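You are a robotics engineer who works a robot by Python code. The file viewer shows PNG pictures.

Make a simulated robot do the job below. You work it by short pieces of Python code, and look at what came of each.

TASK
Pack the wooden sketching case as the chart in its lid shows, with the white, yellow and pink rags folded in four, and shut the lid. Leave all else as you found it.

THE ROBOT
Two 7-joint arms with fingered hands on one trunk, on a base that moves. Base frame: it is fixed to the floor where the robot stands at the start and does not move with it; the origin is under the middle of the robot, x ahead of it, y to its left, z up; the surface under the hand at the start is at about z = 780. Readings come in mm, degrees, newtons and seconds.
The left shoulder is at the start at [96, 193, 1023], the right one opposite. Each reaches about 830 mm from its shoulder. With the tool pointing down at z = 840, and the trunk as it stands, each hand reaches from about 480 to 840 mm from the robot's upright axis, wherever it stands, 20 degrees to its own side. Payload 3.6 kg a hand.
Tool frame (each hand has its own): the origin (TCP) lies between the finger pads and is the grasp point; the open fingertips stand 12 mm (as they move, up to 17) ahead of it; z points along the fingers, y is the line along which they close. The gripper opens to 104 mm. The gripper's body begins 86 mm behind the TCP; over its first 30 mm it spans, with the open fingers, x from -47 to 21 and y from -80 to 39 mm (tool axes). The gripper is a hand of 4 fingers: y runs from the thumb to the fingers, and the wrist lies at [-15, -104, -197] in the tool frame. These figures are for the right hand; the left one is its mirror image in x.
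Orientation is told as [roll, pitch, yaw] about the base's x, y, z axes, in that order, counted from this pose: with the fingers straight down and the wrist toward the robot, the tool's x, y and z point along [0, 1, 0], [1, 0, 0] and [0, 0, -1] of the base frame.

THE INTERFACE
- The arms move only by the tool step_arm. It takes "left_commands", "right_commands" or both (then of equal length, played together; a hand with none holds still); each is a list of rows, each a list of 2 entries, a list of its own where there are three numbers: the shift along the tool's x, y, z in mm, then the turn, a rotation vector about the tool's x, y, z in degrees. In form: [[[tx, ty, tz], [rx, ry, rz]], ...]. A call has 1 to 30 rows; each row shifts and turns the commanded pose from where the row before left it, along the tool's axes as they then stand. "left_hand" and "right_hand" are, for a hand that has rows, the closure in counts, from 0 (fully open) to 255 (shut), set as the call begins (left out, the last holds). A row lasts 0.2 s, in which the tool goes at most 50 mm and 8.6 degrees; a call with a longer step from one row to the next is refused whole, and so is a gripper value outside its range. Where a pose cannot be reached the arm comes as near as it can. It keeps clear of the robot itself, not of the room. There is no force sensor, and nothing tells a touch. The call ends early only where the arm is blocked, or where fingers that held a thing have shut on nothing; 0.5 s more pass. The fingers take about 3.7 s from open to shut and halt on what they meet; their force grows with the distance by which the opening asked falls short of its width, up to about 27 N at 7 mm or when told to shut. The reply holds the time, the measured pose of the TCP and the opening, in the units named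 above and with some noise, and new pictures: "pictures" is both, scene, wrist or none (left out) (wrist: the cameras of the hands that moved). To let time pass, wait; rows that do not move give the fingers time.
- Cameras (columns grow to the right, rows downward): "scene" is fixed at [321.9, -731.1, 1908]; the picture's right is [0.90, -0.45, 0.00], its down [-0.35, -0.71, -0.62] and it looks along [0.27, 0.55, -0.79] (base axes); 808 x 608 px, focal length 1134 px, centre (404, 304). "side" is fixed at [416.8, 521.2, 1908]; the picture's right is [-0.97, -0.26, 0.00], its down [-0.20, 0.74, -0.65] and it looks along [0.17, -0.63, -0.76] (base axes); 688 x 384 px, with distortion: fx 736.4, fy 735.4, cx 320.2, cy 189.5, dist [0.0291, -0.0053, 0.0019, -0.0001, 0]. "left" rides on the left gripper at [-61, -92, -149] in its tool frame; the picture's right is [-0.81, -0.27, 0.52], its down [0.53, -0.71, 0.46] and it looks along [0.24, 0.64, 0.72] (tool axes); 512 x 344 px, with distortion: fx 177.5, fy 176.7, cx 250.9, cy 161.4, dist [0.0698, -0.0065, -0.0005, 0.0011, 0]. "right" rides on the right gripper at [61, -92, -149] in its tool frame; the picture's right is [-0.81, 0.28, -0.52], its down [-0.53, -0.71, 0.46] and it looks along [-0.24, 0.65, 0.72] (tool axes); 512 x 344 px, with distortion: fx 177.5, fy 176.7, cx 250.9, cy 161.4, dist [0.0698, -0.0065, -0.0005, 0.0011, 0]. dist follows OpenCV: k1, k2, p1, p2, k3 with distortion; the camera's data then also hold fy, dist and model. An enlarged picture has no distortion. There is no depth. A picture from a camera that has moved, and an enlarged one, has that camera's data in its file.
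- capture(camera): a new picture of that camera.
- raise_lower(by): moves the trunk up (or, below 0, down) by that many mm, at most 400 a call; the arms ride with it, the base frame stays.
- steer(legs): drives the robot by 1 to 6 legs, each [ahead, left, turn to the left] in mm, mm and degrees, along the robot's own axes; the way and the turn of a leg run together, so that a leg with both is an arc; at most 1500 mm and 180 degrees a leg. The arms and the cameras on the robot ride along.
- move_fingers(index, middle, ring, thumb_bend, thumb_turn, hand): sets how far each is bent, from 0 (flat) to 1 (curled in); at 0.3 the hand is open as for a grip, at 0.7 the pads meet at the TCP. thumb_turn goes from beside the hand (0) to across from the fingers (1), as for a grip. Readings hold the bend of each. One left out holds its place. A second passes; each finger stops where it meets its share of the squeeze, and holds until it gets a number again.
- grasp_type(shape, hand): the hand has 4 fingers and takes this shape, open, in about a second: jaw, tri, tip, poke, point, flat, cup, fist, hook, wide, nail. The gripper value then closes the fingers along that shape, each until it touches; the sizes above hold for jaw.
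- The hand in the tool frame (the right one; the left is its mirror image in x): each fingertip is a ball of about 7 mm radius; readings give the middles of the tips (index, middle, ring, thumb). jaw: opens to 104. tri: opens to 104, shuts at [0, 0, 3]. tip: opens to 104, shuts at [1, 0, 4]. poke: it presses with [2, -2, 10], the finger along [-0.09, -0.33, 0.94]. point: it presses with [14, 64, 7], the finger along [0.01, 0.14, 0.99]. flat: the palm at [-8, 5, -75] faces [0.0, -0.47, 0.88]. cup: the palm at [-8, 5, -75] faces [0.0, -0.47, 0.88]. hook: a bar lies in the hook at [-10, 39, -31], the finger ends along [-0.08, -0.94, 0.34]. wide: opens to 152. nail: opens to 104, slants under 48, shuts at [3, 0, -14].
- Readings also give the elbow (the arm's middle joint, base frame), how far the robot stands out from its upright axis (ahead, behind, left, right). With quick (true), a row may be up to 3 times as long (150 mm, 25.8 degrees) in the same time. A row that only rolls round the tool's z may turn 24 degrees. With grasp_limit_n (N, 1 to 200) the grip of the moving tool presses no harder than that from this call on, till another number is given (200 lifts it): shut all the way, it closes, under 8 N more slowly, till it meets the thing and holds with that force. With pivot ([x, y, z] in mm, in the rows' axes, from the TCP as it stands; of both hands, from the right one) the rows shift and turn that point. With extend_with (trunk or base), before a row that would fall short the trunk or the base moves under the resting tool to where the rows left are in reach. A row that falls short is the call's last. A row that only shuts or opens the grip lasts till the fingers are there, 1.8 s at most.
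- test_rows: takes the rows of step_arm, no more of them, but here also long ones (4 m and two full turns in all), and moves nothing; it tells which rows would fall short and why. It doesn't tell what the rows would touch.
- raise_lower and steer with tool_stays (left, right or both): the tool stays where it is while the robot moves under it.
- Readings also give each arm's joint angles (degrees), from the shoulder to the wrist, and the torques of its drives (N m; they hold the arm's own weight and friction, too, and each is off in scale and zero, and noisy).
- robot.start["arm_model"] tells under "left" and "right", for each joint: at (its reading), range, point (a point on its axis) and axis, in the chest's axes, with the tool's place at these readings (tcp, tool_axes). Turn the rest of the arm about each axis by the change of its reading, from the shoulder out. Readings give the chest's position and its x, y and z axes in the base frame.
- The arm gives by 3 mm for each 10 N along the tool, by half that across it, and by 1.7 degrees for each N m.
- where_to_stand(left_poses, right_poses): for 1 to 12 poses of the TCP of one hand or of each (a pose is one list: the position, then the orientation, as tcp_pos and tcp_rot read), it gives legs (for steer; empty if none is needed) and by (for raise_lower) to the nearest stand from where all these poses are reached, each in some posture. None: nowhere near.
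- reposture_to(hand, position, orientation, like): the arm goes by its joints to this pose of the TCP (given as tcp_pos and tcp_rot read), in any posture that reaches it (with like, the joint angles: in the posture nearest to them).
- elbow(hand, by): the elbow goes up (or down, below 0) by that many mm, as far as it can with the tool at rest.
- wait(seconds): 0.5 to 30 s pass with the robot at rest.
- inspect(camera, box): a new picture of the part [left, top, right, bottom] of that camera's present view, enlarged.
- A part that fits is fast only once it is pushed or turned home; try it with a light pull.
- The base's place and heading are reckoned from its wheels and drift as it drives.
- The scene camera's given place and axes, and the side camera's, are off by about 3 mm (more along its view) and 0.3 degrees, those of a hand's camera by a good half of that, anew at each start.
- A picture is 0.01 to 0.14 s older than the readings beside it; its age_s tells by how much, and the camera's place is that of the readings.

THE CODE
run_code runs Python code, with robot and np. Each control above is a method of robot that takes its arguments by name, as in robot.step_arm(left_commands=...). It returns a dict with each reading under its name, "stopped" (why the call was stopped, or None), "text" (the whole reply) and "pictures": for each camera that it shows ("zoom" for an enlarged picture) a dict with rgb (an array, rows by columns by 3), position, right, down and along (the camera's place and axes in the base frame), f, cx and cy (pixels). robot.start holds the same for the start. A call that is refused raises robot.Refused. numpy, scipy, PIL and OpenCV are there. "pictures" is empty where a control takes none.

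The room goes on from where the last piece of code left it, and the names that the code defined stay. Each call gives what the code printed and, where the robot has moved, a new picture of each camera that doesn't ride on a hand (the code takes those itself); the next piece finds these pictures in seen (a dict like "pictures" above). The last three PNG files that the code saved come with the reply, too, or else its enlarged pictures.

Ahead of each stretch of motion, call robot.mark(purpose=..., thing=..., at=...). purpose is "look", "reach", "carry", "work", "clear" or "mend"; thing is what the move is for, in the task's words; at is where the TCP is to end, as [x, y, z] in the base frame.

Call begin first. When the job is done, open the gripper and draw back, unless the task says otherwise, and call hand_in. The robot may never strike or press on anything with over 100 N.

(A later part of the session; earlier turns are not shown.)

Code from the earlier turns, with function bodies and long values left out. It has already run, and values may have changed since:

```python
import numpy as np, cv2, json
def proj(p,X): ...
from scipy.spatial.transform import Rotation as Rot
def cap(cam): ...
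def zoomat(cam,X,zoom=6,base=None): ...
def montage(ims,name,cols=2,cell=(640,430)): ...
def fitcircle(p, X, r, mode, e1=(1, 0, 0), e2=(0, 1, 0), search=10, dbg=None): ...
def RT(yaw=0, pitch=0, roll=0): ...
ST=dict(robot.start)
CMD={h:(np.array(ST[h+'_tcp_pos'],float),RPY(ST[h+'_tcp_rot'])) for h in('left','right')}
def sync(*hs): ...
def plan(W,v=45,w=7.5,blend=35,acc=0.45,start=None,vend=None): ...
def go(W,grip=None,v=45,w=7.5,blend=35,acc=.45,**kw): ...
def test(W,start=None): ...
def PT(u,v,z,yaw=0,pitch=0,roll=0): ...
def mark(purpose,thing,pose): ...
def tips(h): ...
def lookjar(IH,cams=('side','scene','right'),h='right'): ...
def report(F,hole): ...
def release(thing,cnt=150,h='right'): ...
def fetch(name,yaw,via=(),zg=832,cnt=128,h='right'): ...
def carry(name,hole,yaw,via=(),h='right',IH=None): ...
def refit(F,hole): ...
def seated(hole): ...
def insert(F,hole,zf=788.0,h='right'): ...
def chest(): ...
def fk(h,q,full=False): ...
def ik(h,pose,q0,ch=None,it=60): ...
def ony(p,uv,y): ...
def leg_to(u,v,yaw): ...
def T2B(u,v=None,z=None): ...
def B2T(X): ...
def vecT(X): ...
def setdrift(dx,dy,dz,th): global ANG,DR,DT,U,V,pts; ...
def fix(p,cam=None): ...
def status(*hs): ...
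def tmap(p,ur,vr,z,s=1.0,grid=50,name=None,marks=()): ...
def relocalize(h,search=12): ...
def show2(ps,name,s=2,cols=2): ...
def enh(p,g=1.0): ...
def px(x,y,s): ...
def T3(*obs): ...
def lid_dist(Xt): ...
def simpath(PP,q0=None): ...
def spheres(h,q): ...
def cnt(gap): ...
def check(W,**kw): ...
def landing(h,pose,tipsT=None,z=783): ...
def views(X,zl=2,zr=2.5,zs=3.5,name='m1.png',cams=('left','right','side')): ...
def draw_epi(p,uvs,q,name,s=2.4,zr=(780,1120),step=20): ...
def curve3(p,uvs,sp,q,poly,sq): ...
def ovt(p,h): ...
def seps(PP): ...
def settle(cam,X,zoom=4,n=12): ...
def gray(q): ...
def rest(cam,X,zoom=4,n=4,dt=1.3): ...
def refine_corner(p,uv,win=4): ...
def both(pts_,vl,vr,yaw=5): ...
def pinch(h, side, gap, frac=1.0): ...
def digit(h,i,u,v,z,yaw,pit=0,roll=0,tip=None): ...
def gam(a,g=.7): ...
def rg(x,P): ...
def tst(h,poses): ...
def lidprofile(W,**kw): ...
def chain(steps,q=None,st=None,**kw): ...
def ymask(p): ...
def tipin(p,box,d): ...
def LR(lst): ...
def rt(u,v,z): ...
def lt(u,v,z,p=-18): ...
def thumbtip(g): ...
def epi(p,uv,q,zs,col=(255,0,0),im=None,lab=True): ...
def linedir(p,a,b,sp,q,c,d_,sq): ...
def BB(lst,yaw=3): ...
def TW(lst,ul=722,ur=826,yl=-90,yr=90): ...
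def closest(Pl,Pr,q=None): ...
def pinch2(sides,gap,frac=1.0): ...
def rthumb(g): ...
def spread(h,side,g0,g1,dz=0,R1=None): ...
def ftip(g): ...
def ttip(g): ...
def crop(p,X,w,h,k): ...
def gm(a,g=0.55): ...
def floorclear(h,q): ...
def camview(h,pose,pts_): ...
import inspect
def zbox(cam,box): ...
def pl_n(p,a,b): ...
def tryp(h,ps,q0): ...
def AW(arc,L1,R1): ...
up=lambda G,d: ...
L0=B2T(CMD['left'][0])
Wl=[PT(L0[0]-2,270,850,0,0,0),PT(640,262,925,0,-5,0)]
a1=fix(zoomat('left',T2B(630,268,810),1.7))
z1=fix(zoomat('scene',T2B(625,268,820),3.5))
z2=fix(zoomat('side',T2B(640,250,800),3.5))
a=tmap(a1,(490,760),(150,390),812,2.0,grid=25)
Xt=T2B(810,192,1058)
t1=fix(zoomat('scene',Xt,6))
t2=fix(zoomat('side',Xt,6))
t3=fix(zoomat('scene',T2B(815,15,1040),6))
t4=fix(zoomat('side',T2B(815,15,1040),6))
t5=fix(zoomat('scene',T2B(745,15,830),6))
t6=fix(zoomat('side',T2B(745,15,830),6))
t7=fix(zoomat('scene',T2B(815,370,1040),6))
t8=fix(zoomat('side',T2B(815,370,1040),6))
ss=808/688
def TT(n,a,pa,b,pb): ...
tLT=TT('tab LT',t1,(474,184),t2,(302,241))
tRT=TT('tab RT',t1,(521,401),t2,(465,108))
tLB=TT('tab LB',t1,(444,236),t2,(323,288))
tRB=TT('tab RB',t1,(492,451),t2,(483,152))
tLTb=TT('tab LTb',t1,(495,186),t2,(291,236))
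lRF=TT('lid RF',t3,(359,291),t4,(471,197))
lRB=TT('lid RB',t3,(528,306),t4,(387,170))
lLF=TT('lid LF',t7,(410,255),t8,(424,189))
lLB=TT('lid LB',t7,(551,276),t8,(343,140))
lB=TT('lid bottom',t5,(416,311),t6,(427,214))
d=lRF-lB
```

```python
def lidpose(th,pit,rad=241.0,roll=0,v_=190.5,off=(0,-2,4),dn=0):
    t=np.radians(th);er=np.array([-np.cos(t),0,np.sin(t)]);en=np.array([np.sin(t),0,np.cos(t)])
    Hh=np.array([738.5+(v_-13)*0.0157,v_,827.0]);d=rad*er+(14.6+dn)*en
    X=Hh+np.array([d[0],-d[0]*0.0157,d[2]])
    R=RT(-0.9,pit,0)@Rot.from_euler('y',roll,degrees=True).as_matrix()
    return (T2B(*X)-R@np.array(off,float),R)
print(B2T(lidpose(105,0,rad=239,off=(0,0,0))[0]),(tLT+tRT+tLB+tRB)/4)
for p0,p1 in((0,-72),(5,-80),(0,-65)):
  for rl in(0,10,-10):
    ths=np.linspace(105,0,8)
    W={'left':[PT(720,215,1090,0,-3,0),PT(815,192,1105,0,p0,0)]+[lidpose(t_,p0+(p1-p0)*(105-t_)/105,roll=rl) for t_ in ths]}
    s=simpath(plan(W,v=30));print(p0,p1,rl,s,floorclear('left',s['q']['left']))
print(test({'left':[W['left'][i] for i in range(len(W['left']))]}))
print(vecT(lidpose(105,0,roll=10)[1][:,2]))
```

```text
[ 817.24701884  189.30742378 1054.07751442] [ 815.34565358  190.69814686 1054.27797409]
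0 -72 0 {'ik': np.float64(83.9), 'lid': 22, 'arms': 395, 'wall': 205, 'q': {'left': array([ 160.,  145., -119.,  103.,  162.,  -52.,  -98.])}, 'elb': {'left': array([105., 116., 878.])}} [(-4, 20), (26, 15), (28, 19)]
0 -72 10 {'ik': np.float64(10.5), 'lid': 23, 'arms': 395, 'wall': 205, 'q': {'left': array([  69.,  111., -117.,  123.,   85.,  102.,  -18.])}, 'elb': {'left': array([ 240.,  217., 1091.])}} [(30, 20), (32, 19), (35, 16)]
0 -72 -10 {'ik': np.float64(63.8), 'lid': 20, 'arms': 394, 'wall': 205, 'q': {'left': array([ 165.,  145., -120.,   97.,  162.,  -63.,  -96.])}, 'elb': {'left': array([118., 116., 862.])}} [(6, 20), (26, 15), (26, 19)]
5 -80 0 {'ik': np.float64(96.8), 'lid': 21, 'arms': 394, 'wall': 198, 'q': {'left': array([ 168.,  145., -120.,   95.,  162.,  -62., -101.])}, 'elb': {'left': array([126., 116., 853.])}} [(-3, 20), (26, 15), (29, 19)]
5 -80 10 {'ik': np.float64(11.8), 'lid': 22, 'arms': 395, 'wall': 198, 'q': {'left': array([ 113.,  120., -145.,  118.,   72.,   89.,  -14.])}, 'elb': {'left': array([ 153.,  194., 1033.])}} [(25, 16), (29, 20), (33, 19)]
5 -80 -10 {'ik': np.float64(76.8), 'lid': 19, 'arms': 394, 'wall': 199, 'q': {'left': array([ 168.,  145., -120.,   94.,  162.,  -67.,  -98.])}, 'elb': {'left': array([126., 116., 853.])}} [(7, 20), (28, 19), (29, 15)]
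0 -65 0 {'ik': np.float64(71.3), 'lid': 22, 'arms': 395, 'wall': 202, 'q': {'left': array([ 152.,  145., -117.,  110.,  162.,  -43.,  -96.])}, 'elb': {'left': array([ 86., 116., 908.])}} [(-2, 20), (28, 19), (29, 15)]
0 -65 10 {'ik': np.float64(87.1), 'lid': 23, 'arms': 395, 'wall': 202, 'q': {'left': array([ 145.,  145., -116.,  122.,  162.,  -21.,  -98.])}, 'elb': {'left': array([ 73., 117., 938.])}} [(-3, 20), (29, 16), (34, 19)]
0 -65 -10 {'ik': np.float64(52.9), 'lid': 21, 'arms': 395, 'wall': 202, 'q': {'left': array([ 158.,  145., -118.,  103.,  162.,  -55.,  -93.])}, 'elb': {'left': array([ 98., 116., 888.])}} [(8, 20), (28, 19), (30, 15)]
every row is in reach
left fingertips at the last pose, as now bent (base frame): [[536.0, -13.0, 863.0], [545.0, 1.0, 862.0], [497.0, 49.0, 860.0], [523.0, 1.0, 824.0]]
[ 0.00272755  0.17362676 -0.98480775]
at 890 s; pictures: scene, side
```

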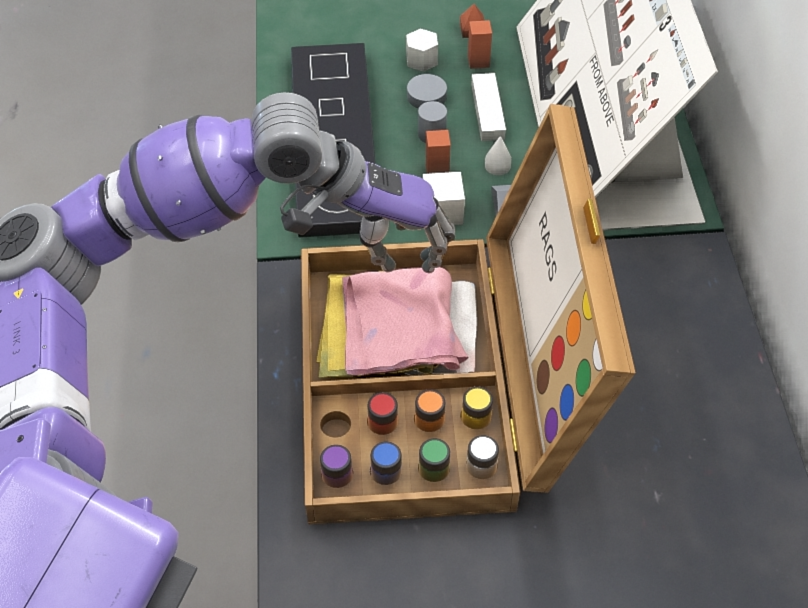

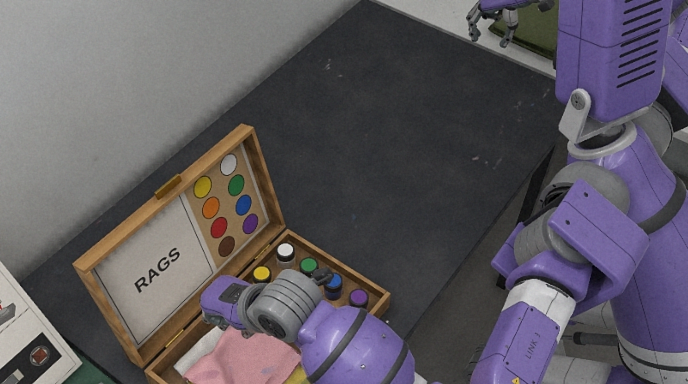

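```python
print(ST['robot x, y, heading'],ST['stands out'],ST['trunk travel left (down, up)'])
RG=np.array(robot.start['arm_model']['left']['range']);print(RG.tolist())
def scan(du,dv,p0,p1,rl=0,h='left',q0=None,verbose=False):
    sh=T2B(du,dv,0)-T2B(0,0,0);ths=np.linspace(105,0,22)
    PS=[lidpose(t_,p0+(p1-p0)*(105-t_)/105,roll=rl) for t_ in ths];PS=[(p-sh,R) for p,R in PS]
    q_=np.array(ST[h+'_joint angles'] if q0 is None else q0,float)
    for ps in plan({h:[(PS[0][0]+np.array([0,0,40]),PS[0][1]),PS[0]]},v=30)[h]: q_,e=ik(h,ps,q_,it=25)
    Q=[];E=[]
    for ps in PS: q_,e=ik(h,ps,q_,it=40);Q.append(q_.copy());E.append(e)
    Q=np.array(Q);rg=np.array(robot.start['arm_model'][h]['range'])
    if verbose: print(Q.round().astype(int)[::3])
    return round(max(E),1),'step',round(np.abs(np.diff(Q,axis=0)).max()),'q6min',round(np.abs(Q[:,5]).min()),'marg',round(np.minimum(Q-rg[:,0],rg[:,1]-Q).min()),Q[0].round().astype(int).tolist(),Q[-1].round().astype(int).tolist()
for du in(0,-60,-120):
  for dv in(0,120,240,330):
    print(du,dv,scan(du,dv,0,-70))
```

```text
[86.6, -335.1, -21.0] [530.0, 290.0, 610.0, 570.0] [-252.0, 285.0]
[[-66.0, 170.0], [-23.0, 147.0], [-147.0, 147.0], [2.0, 144.0], [-164.0, 164.0], [-115.0, 115.0], [-172.0, 172.0]]
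0 0 (np.float64(80.5), 'step', 31, 'q6min', 36, 'marg', 2, [153, 57, -84, 55, 88, -84, -3], [158, 145, -118, 105, 162, -49, -98])
0 120 (np.float64(105.8), 'step', 49, 'q6min', 8, 'marg', 2, [153, 56, -85, 77, 85, -85, 20], [142, 145, -124, 142, 162, -8, -101])
0 240 (np.float64(128.0), 'step', 57, 'q6min', 19, 'marg', 2, [153, 46, -85, 85, 83, -86, 38], [152, 145, -143, 142, 162, -19, -116])
0 330 (np.float64(187.3), 'step', 52, 'q6min', 87, 'marg', 2, [153, 36, -86, 86, 82, -87, 49], [164, -21, -126, 142, 79, -113, 170])
-60 0 (np.float64(51.3), 'step', 51, 'q6min', 17, 'marg', 2, [152, 34, -85, 11, 90, -80, -24], [162, 145, -124, 113, 162, -33, -101])
-60 120 (np.float64(69.8), 'step', 52, 'q6min', 3, 'marg', 2, [151, 44, -86, 56, 86, -81, 11], [152, 145, -132, 141, 162, -3, -106])
-60 240 (np.float64(109.4), 'step', 46, 'q6min', 8, 'marg', 2, [151, 37, -87, 67, 83, -82, 29], [13, 78, -54, 142, 78, 87, -60])
-60 330 (np.float64(153.9), 'step', 44, 'q6min', 82, 'marg', 2, [151, 27, -87, 67, 82, -83, 39], [161, -21, -142, 142, 60, -113, 170])
-120 0 (np.float64(42.8), 'step', 33, 'q6min', 11, 'marg', 2, [150, 35, -91, 19, 96, -73, -18], [168, 145, -131, 117, 162, -21, -105])
-120 120 (np.float64(258.8), 'step', 16, 'q6min', 76, 'marg', 2, [150, 18, -88, 5, 92, -76, -15], [66, 37, 10, 4, 162, -113, -132])
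-120 240 (np.float64(83.0), 'step', 66, 'q6min', 24, 'marg', 2, [150, 22, -88, 37, 85, -78, 14], [32, 78, -58, 142, -87, -80, 118])
-120 330 (np.float64(123.1), 'step', 64, 'q6min', 76, 'marg', 2, [150, 14, -88, 37, 83, -78, 23], [162, -18, -145, 142, 52, -113, 170])
at 890 s; pictures: none, as the robot has not moved
```

```python
import itertools
def scan2(du,dv,dyaw,p0,p1,r0,r1,verbose=False,h='left',dz=0):
    ths=np.linspace(105,0,22);xb,yb,hd=ST['robot x, y, heading'];Bp=np.array([xb,yb,0.]);sh=T2B(du,dv,dz)-T2B(0,0,0);Rz=Rot.from_euler('z',-dyaw,degrees=True).as_matrix()
    PS=[lidpose(t_,p0+(p1-p0)*(105-t_)/105,roll=r0+(r1-r0)*(105-t_)/105) for t_ in ths];PS=[(Bp+Rz@(p-sh-Bp),Rz@R) for p,R in PS]
    q_=np.array([150,50,-85,70,88,-80,10.])
    q_,e=ik(h,PS[0],q_,it=100)
    Q=[];E=[]
    for ps in PS:
        q_,e=ik(h,ps,q_,it=40);Q.append(q_.copy());E.append(e)
        if e>3: return None
    Q=np.array(Q);rg=RG
    if verbose: print(Q.round().astype(int)[::3]);return PS
    return 'step',round(np.abs(np.diff(Q,axis=0)).max()),'q6min',round(np.abs(Q[:,5]).min()),'marg',round(np.minimum(Q-rg[:,0],rg[:,1]-Q).min()),Q[0].round().astype(int).tolist(),Q[-1].round().astype(int).tolist()
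for du,dv,dyaw,(r0,r1) in itertools.product((0,-60),(-100,0,100),(0,),((10,10),(25,25),(40,40),(0,30),(20,45))):
    r=scan2(du,dv,dyaw,3,-70,r0,r1)
    if r: print(du,dv,dyaw,r0,r1,r)
print('--')
for du,dv,dyaw,dz in itertools.product((0,-60,-120),(0,100,200,300),(0,30),(0,120,220)):
    r=scan2(du,dv,dyaw,3,-70,8,8,dz=dz)
    if r: print(du,dv,dyaw,dz,r)
```

```text
0 -100 0 25 25 ('step', 39, 'q6min', 5, 'marg', 2, [155, 56, -91, 50, 72, -79, -19], [131, 140, -134, 114, 70, 54, -12])
0 -100 0 40 40 ('step', 54, 'q6min', 24, 'marg', 2, [156, 60, -96, 66, 60, -77, -13], [139, 144, -139, 122, -96, -53, 140])
0 -100 0 20 45 ('step', 61, 'q6min', 21, 'marg', 2, [155, 53, -90, 42, 76, -80, -22], [142, 144, -141, 123, -93, -55, 131])
-60 -100 0 40 40 ('step', 32, 'q6min', 23, 'marg', 2, [152, 45, -96, 40, 64, -69, -21], [158, 145, -141, 120, -94, -40, 130])
-60 0 0 10 10 ('step', 22, 'q6min', 1, 'marg', 2, [152, 37, -88, 25, 83, -81, -18], [144, 143, -138, 123, 57, 38, -4])
--
0 0 30 120 ('step', 29, 'q6min', 20, 'marg', 13, [137, 5, -86, 24, 90, -67, -15], [74, 72, -98, 103, -103, -70, 159])
0 0 30 220 ('step', 24, 'q6min', 21, 'marg', 2, [128, 11, -89, 36, 86, -57, -8], [50, 56, -73, 78, -118, -70, 170])
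0 100 30 220 ('step', 15, 'q6min', 44, 'marg', 7, [130, 12, -93, 57, 78, -59, 16], [62, 54, -99, 91, -105, -79, 149])
-60 100 0 220 ('step', 16, 'q6min', 40, 'marg', 2, [132, 54, -95, 74, 73, -61, 22], [61, 63, -117, 91, -82, -113, 150])
-60 200 30 220 ('step', 27, 'q6min', 55, 'marg', 8, [129, -15, -91, 25, 80, -59, 9], [76, 36, -119, 93, -89, -88, 132])
-120 0 0 220 ('step', 33, 'q6min', 17, 'marg', 2, [128, 31, -86, 11, 92, -57, -25], [69, 65, -119, 74, -74, -104, 170])
-120 100 0 120 ('step', 17, 'q6min', 38, 'marg', 2, [139, 35, -90, 41, 82, -69, 2], [100, 73, -145, 113, -78, -107, 144])
-120 100 0 220 ('step', 15, 'q6min', 42, 'marg', 3, [130, 39, -93, 49, 79, -58, 9], [79, 57, -132, 89, -70, -112, 154])
-120 200 0 220 ('step', 13, 'q6min', 60, 'marg', 2, [131, 34, -95, 59, 73, -62, 26], [72, 51, -122, 96, -76, -112, 136])
at 890 s; pictures: none, as the robot has not moved
```

```python
def lidpt(th,rad,n,v_=186.):
    t=np.radians(th);er=np.array([-np.cos(t),0,np.sin(t)]);en=np.array([np.sin(t),0,np.cos(t)])
    d=rad*er+n*en;return np.array([738.5+(v_-13)*0.0157+d[0]-1.6*np.sin(t),v_-d[0]*0.0157,827.0+d[2]])
def lp(th,pit,rad,n,tip,roll=0,v_=186.,comp=(2,1.3,-0.6)):
    R=RT(-0.9,pit,0)@Rot.from_euler('y',roll,degrees=True).as_matrix()
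    return (T2B(*(lidpt(th,rad,n,v_)+comp))-R@np.array(tip,float),R)
def lidcoord(Xt,th):
    t=np.radians(th);d=Xt-lidpt(th,0,0,Xt[1]);return np.array([-d[0]*np.cos(t)+d[2]*np.sin(t),d[0]*np.sin(t)+d[2]*np.cos(t),Xt[1]])
for nm,X_ in(('tLT',tLT),('tRT',tRT),('tLB',tLB),('tRB',tRB),('tLTb',tLTb),('RF',lRF),('RB',lRB),('LF',lLF),('LB',lLB),('bot',lB)): print(nm,lidcoord(X_,105).round(1))
for pe in(-32,-40,-48):
  for r1 in(0,8):
    P1=[lp(t_,8+(105-t_)*(-24/37),241.5,14.5,(0,0,4),5) for t_ in np.linspace(105,68,5)]
    P2=[lp(t_,-16+(68-t_)*((pe+16)/68),241,5,(0,-27,3.5),5+(r1-5)*(68-t_)/68) for t_ in np.linspace(62,0,7)]
    W={'left':[PT(720,215,1090,0,0,0),up(P1[0],35)]+P1+P2}
    PP=plan(W,v=20);q_=np.array(ST['left_joint angles'],float);Q=[];E=[]
    for ps in PP['left']: q_,e=ik('left',ps,q_,it=30);Q.append(q_.copy());E.append(e)
    Q=np.array(Q);print(pe,r1,round(max(E),1),'step',np.abs(np.diff(Q,axis=0)).max().round(),Q[len(Q)//3].round(),Q[-1].round(),floorclear('left',Q[-1]),test(W).split('\n')[0][:200])
```

```text
tLT [245.9  14.2 215.1]
tRT [245.4  14.1 166.2]
tLB [232.5  14.2 215.3]
tRB [232.6  14.3 166.3]
tLTb [246.  18. 215.]
RF [231.8   2.1  11.8]
RB [231.9  30.2  11.6]
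LF [231.8   2.2 370.1]
LB [232.1  30.2 369.7]
bot [ 3.1  2.3 13.1]
-32 0 0.0 step 19.0 [157.  54. -82.  52.  83. -95.  -6.] [ 130.  145. -104.  132.  122.  -19.  -46.] [(14, 20), (29, 19), (41, 15)] every row is in reach
-32 8 0.0 step 37.0 [157.  54. -82.  52.  83. -95.  -6.] [ 120.  145. -104.  138.   91.   -5.  -18.] [(14, 20), (30, 19), (42, 15)] every row is in reach
-40 0 7.8 step 48.0 [157.  54. -82.  52.  83. -95.  -6.] [ 128.  145. -108.  130.  162.  -15.  -88.] [(11, 20), (32, 19), (41, 15)] every row is in reach
-40 8 13.9 step 49.0 [157.  54. -82.  52.  83. -95.  -6.] [ 125.  145. -108.  136.  162.   -3.  -92.] [(8, 20), (32, 19), (41, 15)] every row is in reach
-48 0 26.0 step 54.0 [157.  54. -82.  52.  83. -95.  -6.] [ 135.  145. -111.  126.  162.  -20.  -90.] [(5, 20), (35, 19), (40, 15)] every row is in reach
-48 8 33.3 step 51.0 [157.  54. -82.  52.  83. -95.  -6.] [ 132.  145. -111.  133.  162.   -6.  -94.] [(3, 20), (36, 19), (42, 15)] every row is in reach
at 890 s; pictures: scene, side
```

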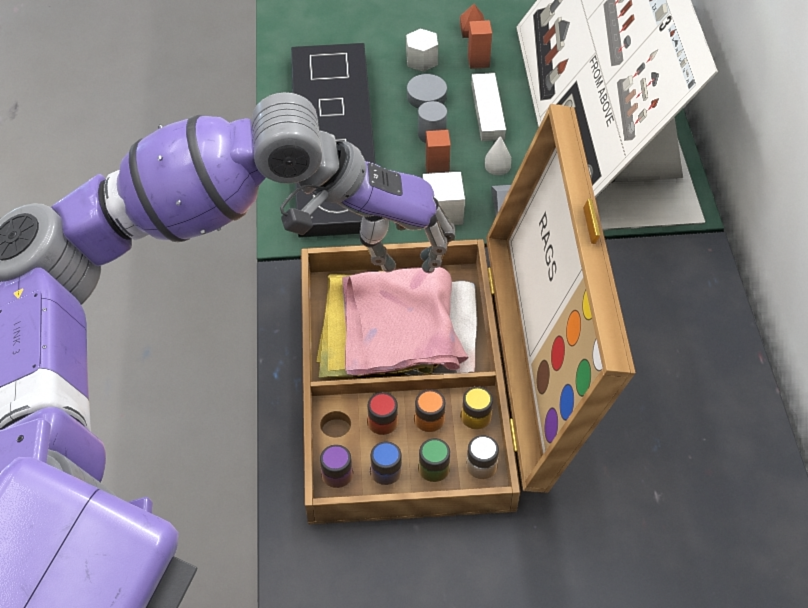

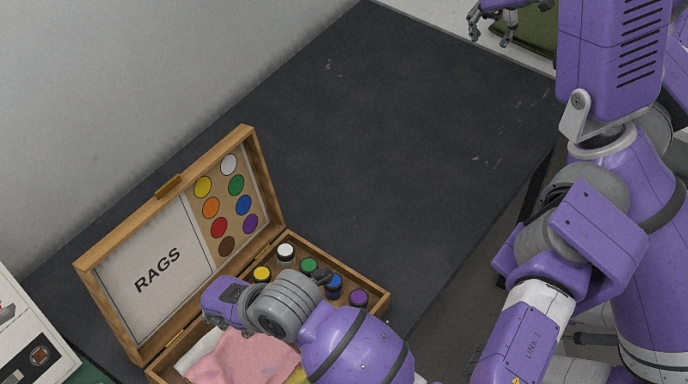

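```python
def lidpt(th,rad,n,v_=186.):
    t=np.radians(th);er=np.array([-np.cos(t),0,np.sin(t)]);en=np.array([np.sin(t),0,np.cos(t)])
    d=rad*er+n*en;return np.array([738.5+(v_-13)*0.0157+d[0],v_-d[0]*0.0157,827.0+d[2]])
def lp(th,pit,rad,n,tip,roll=0,v_=186.,comp=(2,1.3,-0.6),yaw=0):
    R=RT(-0.9+yaw,pit,0)@Rot.from_euler('y',roll,degrees=True).as_matrix()
    return (T2B(*(lidpt(th,rad,n,v_)+comp))-R@np.array(tip,float),R)
def swivel(h,ps,q0,n=40):
    q_,e=ik(h,ps,q0,it=100);out=[]
    if e>1: return []
    for sg in(1,-1):
        qq=q_.copy();prev=None
        for i in range(n):
            pp,RR,ax,pt=fk(h,qq,True);Jm=np.r_[np.cross(ax,pp-pt).T,200*ax.T];nv=np.linalg.svd(Jm)[2][-1]
            if prev is None: nv=nv*np.sign(nv[2])*sg
            elif nv@prev<0: nv=-nv
            prev=nv;q2_,e=ik(h,ps,qq+6*nv,it=20)
            if e>1 or np.abs(q2_-qq).max()<1: break
            qq=q2_;out.append(qq.copy())
    return out+[q_]
for pe,yw_,rl in itertools.product((-25,-32,-40),(-20,0,15),(-15,0,15)):
    ps=lp(0,pe,241,3,(0,-27,3.5),rl,195,yaw=yw_);S_=swivel('left',ps,np.array([140,130,-95,120,100,-40,-30.]))
    if not S_: print(pe,yw_,rl,None);continue
    m=[np.minimum(q_-RG[:,0],RG[:,1]-q_).min() for q_ in S_];i=int(np.argmax(m));print(pe,yw_,rl,round(m[i]),S_[i].round().astype(int),floorclear('left',S_[i])[:2])
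```

```text
-25 -20 -15 19 [ 137  128 -103  105  143  -59  -61] [(7, 20), (20, 19)]
-25 -20 0 13 [119 134 -97 118 150 -38 -75] [(11, 20), (23, 19)]
-25 -20 15 7 [112 140 -97 129 152 -18 -87] [(12, 20), (24, 19)]
-25 0 -15 12 [120 135 -99 118 150 -32 -59] [(10, 20), (20, 19)]
-25 0 0 8 [107 139 -95 130 153 -11 -68] [(11, 20), (23, 19)]
-25 0 15 3 [ 51 142 -81 141 -68 -44 160] [(10, 20), (24, 19)]
-25 15 -15 8 [111 139 -99 127 154 -12 -55] [(11, 20), (20, 19)]
-25 15 0 6 [ 79 140 -88 138 -57 -21 157] [(11, 20), (23, 19)]
-25 15 15 None
-32 -20 -15 16 [ 143  131 -107  104  147  -61  -67] [(8, 20), (24, 19)]
-32 -20 0 10 [ 129  137 -103  116  152  -41  -80] [(12, 20), (27, 19)]
-32 -20 15 5 [ 123  142 -104  128  157  -22  -94] [(14, 20), (28, 19)]
-32 0 -15 8 [ 127  138 -104  117  156  -33  -69] [(12, 20), (24, 19)]
-32 0 0 5 [ 118  142 -103  130  158  -13  -78] [(13, 20), (27, 19)]
-32 0 15 4 [ 68 138 -92 140 -72 -41 155] [(12, 20), (28, 19)]
-32 15 -15 4 [ 121  143 -105  128  158  -13  -67] [(13, 20), (24, 19)]
-32 15 0 5 [ 95 141 -99 139 -59 -20 150] [(12, 20), (27, 19)]
-32 15 15 None
-40 -20 -15 12 [ 152  135 -111  101  148  -64  -71] [(10, 20), (28, 19)]
-40 -20 0 7 [ 138  140 -108  114  155  -45  -85] [(14, 20), (31, 19)]
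-40 -20 15 None
-40 0 -15 5 [ 136  142 -110  116  159  -36  -77] [(14, 20), (28, 19)]
-40 0 0 None
-40 0 15 5 [  98  140 -108  139   99   30  -29] [(14, 20), (31, 19)]
-40 15 -15 None
-40 15 0 5 [ 100  141 -107  139  105   27  -22] [(14, 20), (31, 19)]
-40 15 15 None
at 890 s; pictures: none, as the robot has not moved
```

```python
G0=lp(105,9,241.5,14.6,(0,0,4),3,188)
Pg=lp(105,9,266,14.6,(0,0,4),3,188)
Wl=[PT(690,232,1050,0,-3,0),PT(775,200,1108,0,4,2),(Pg[0]+np.array([0,0,14.]),Pg[1]),Pg]
s,t=check({'left':Wl},v=32,blend=[35,30,8,8]);print(test({'left':Wl+[G0]}).split('\n')[0])
if 'every row' in t and s['ik']<1:
    mark('reach','lid',G0)
    go({'left':Wl},{'left':cnt(15)},v=32,blend=[35,30,8,8]);status('left')
print(np.array(ST['left_fingertips']).round(1).tolist())
Tt=B2T(tips('left'));print([lidcoord(X_,105).round(1).tolist() for X_ in Tt])
Xt=T2B(818,188,1068)
t1=fix(zoomat('scene',Xt,6));t2=fix(zoomat('side',Xt,6));t3=fix(zoomat('left',Xt,3));t4=fix(cap('left'))
ims=[]
for p_ in(t1,t2,t3):
    im=np.ascontiguousarray(np.asarray(p_['rgb']).astype(np.uint8))
    for X_ in list(tips('left')[[0,1,3]])+[T2B(*X_) for X_ in(tLT,tRT,tLB,tRB)]:
        w_=proj(p_,X_);cv2.circle(im,(int(round(w_[0])),int(round(w_[1]))),2,(255,0,0),-1)
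    ims.append(im)
montage(ims+[t4],'m1.png',cell=(808,608))
```

```text
{'ik': 0, 'lid': 42, 'arms': 386, 'wall': 182, 'q': {'left': array([156.,  39., -83.,  24.,  81., -93., -18.])}, 'elb': {'left': array([ 524.,   90., 1154.])}} every row is in reach
every row is in reach
left T [ 823.3  186.8 1084.4] rpy [ 2.9  8.9 -1.2] err [-3.5 -1.   0.9] [-0.1 -0.1 -0.3] gap 15.2 q [154.2, 40.5, -76.3, 28.0, 76.4, -95.4, -16.3] elb [ 522.   99. 1147.]
t 892.8 stopped None
[[-9.1, 15.0, 4.4], [9.1, 15.1, 4.2], [25.1, -7.2, -54.6], [0.3, -15.3, 3.0]]
[[266.7, 28.1, 177.7], [267.8, 28.1, 195.8], [324.7, -0.3, 209.1], [265.3, -2.2, 187.6]]
at 893 s; pictures: scene, side, m1.png
```

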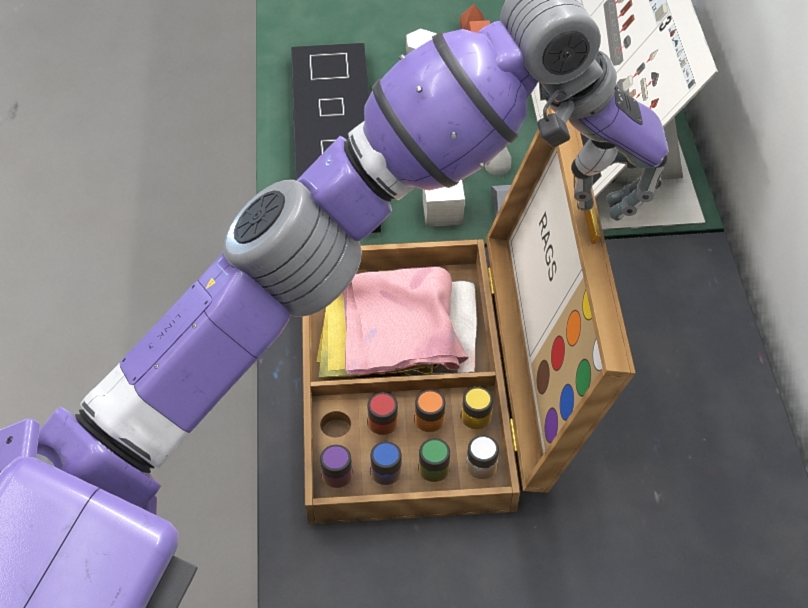

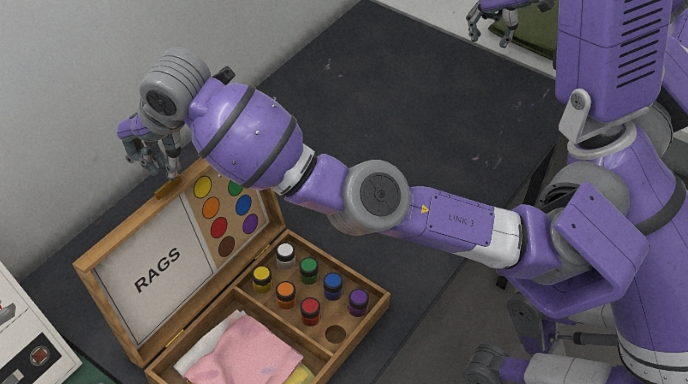

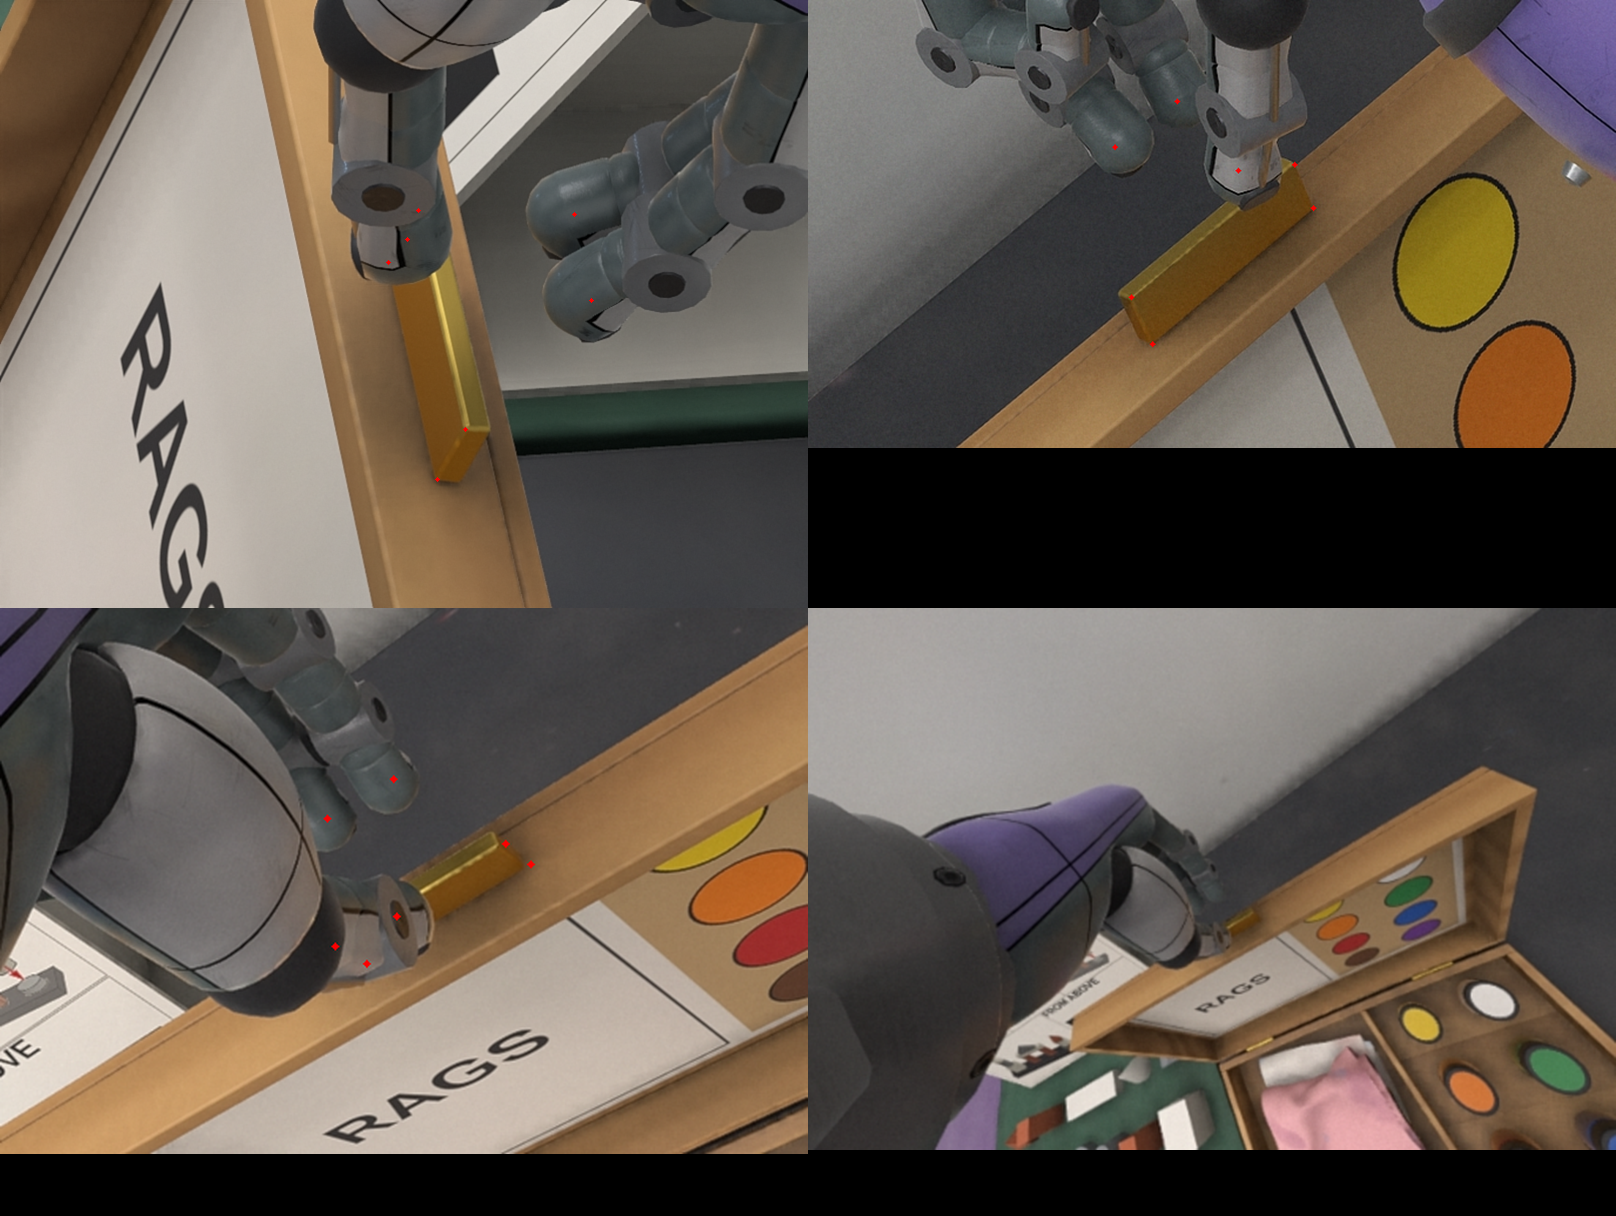

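```python
def pit1(t_): return np.interp(t_,[66,85,105],[-21,-7,9])
G0=lp(105,9,241.5,16.5,(0,0,4),3,188)
P1=[lp(t_,pit1(t_),241.5,np.interp(t_,[95,105],[14.6,16.5]),(0,0,4),3,188) for t_ in np.linspace(101,66,8)]
s,t=check({'left':[G0]+P1},v=14)
if 'every row' in t and s['ik']<1:
    go({'left':[G0]},v=9)
    print([lidcoord(X_,105).round(1).tolist() for X_ in B2T(tips('left'))])
    t0=fix(zoomat('scene',T2B(818,188,1058),6))
    mark('work','lid',lp(0,-34,241,3,(0,-27,3.5)))
    go({'left':P1},v=14,w=4,acc=.3,blend=8);status('left')
    print([lidcoord(X_,66).round(1).tolist() for X_ in B2T(tips('left'))])
Xt=T2B(*lidpt(66,240,14))
t1=fix(zoomat('scene',Xt,6));t2=fix(zoomat('side',Xt,6));t3=fix(zoomat('left',Xt,3))
montage([t0,t1,t2,t3],'m1.png',cell=(808,608))
```

```text
{'ik': 0, 'lid': 19, 'arms': 390, 'wall': 183, 'q': {'left': array([146., 101., -69., 112.,  88., -71.,  11.])}, 'elb': {'left': array([ 265.,  229., 1023.])}} every row is in reach
[[243.1, 30.4, 177.4], [244.2, 30.5, 195.5], [301.0, 1.9, 208.8], [241.7, 0.1, 187.3]]
left T [ 653.8  189.  1057.3] rpy [  3.1 -21.2  -1.2] err [-3.1 -1.5  0.6] [ 0.  -0.2 -0.3] gap 15.2 q [145.4, 101.2, -68.9, 112.7, 88.5, -71.1, 10.7] elb [ 262.  228. 1023.]
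t 897.7 stopped None
[[240.4, 28.5, 179.8], [242.2, 28.2, 197.1], [302.1, 9.4, 211.6], [244.1, -2.2, 188.9]]
at 898 s; pictures: scene, side, m1.png
```

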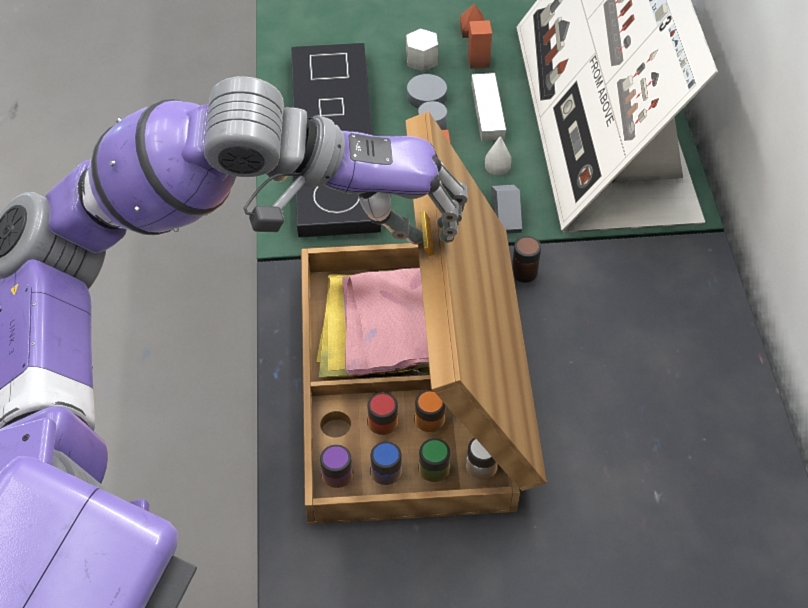

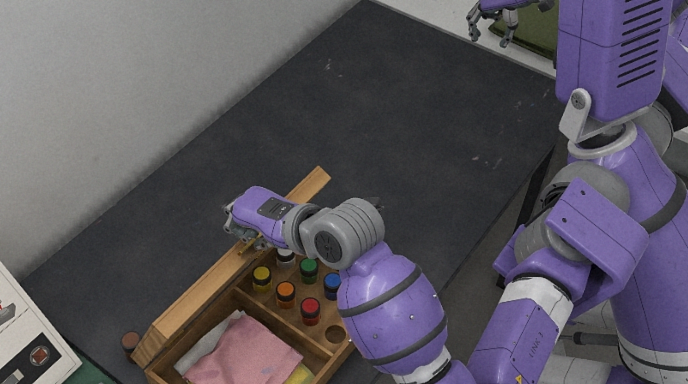

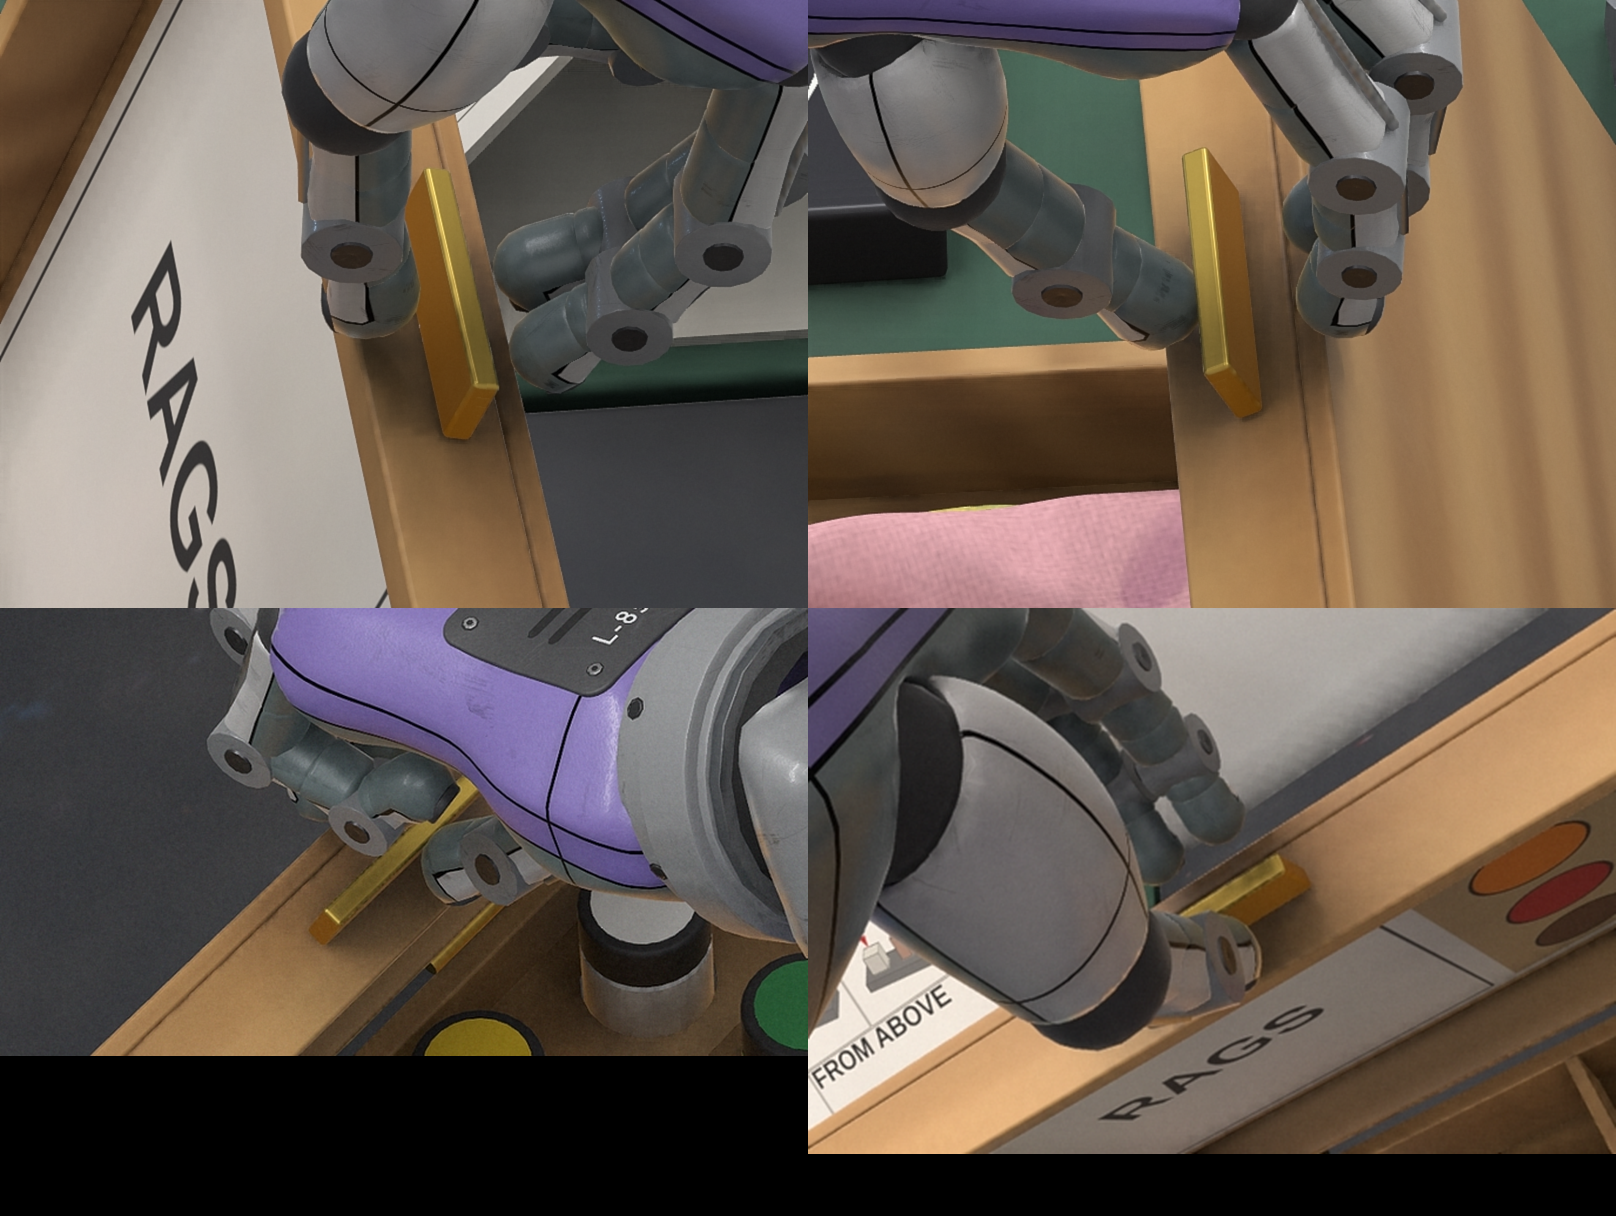

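```python
ps_=fix(cap('scene'));pd_=fix(cap('side'))
Xj=T3((ps_,(527,246)),(pd_,(130,341)))
j1=fix(zoomat('scene',Xj,6));j2=fix(zoomat('side',Xj,6));j3=fix(zoomat('scene',T2B(830,400,830),2.8));j4=fix(zoomat('side',T2B(850,400,830),3))
for p_ in(j1,j2):
    Y,rr,ql=fitcircle(p_,T2B(*B2T(Xj)[:2],836),13.4,-1);print(B2T(Y).round(1),round(rr,2),round(ql,2))
montage([j1,j2,j3,j4],'m1.png',cell=(808,608))
PROF=[(60,-26,0,2),(50,-29,-2,0),(40,-31,-6,-3),(30,-32,-10,-6),(20,-33,-13,-8),(10,-35,-16,-10),(0,-38,-18,-12)]
def ph2(t_,ty=-29.5,n=5.7,rad=240.5,v_=189.,comp=(2.8,1.5,-0.6)):
    A=np.array(PROF[::-1],float);pi_,yw_,rl_=[np.interp(t_,A[:,0],A[:,k]) for k in(1,2,3)]
    return lp(t_,pi_,rad,n,(0.3,ty,3.3),rl_,v_,comp,yaw=yw_)
for t_ in(60,50,40,30,20,10,0):
    p_,R_=ph2(t_,comp=(0,0,0));print(t_,[lidcoord(B2T(p_+R_@np.array(a_)),t_).round(1).tolist() for a_ in[(-8.5,29,4.2),(9,29,4.2),(0.3,-29.5,3.3),(0.3,-39,-20)]])
s,t=check({'left':[ph2(t_) for t_ in np.linspace(58,0,12)]},v=14,w=4,blend=8)
```

```text
[793.8 350.  834.1] [0.2, 0.2]
[794.2 348.6 836. ] 13.39 1.0
[794.5 348.  836. ] 13.36 1.0
60 [[235.2, 64.0, 181.2], [235.8, 64.0, 198.7], [240.5, 5.7, 190.8], [264.4, -2.2, 190.3]]
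50 [[228.7, 62.7, 180.0], [228.3, 63.1, 197.4], [240.5, 5.7, 191.4], [265.2, 0.8, 192.4]]
40 [[222.0, 60.1, 177.0], [219.7, 60.9, 194.3], [240.5, 5.7, 191.8], [265.4, 4.4, 195.5]]
30 [[215.1, 56.2, 174.2], [210.9, 56.8, 191.1], [240.5, 5.7, 192.2], [264.8, 8.5, 198.5]]
20 [[208.7, 51.5, 172.2], [203.1, 51.4, 188.7], [240.6, 5.7, 192.5], [263.5, 12.4, 200.6]]
10 [[203.8, 46.8, 170.4], [197.1, 45.4, 186.4], [240.6, 5.7, 192.7], [261.6, 15.5, 202.7]]
0 [[200.0, 42.5, 169.7], [192.6, 39.6, 185.2], [240.6, 5.7, 192.8], [259.5, 17.8, 204.3]]
{'ik': 0, 'lid': 115, 'arms': 397, 'wall': 380, 'q': {'left': array([ 167.,  141., -109.,  108.,  129.,  -68.,  -56.])}, 'elb': {'left': array([131., 132., 869.])}} every row is in reach
at 898 s; pictures: scene, side, m1.png
```

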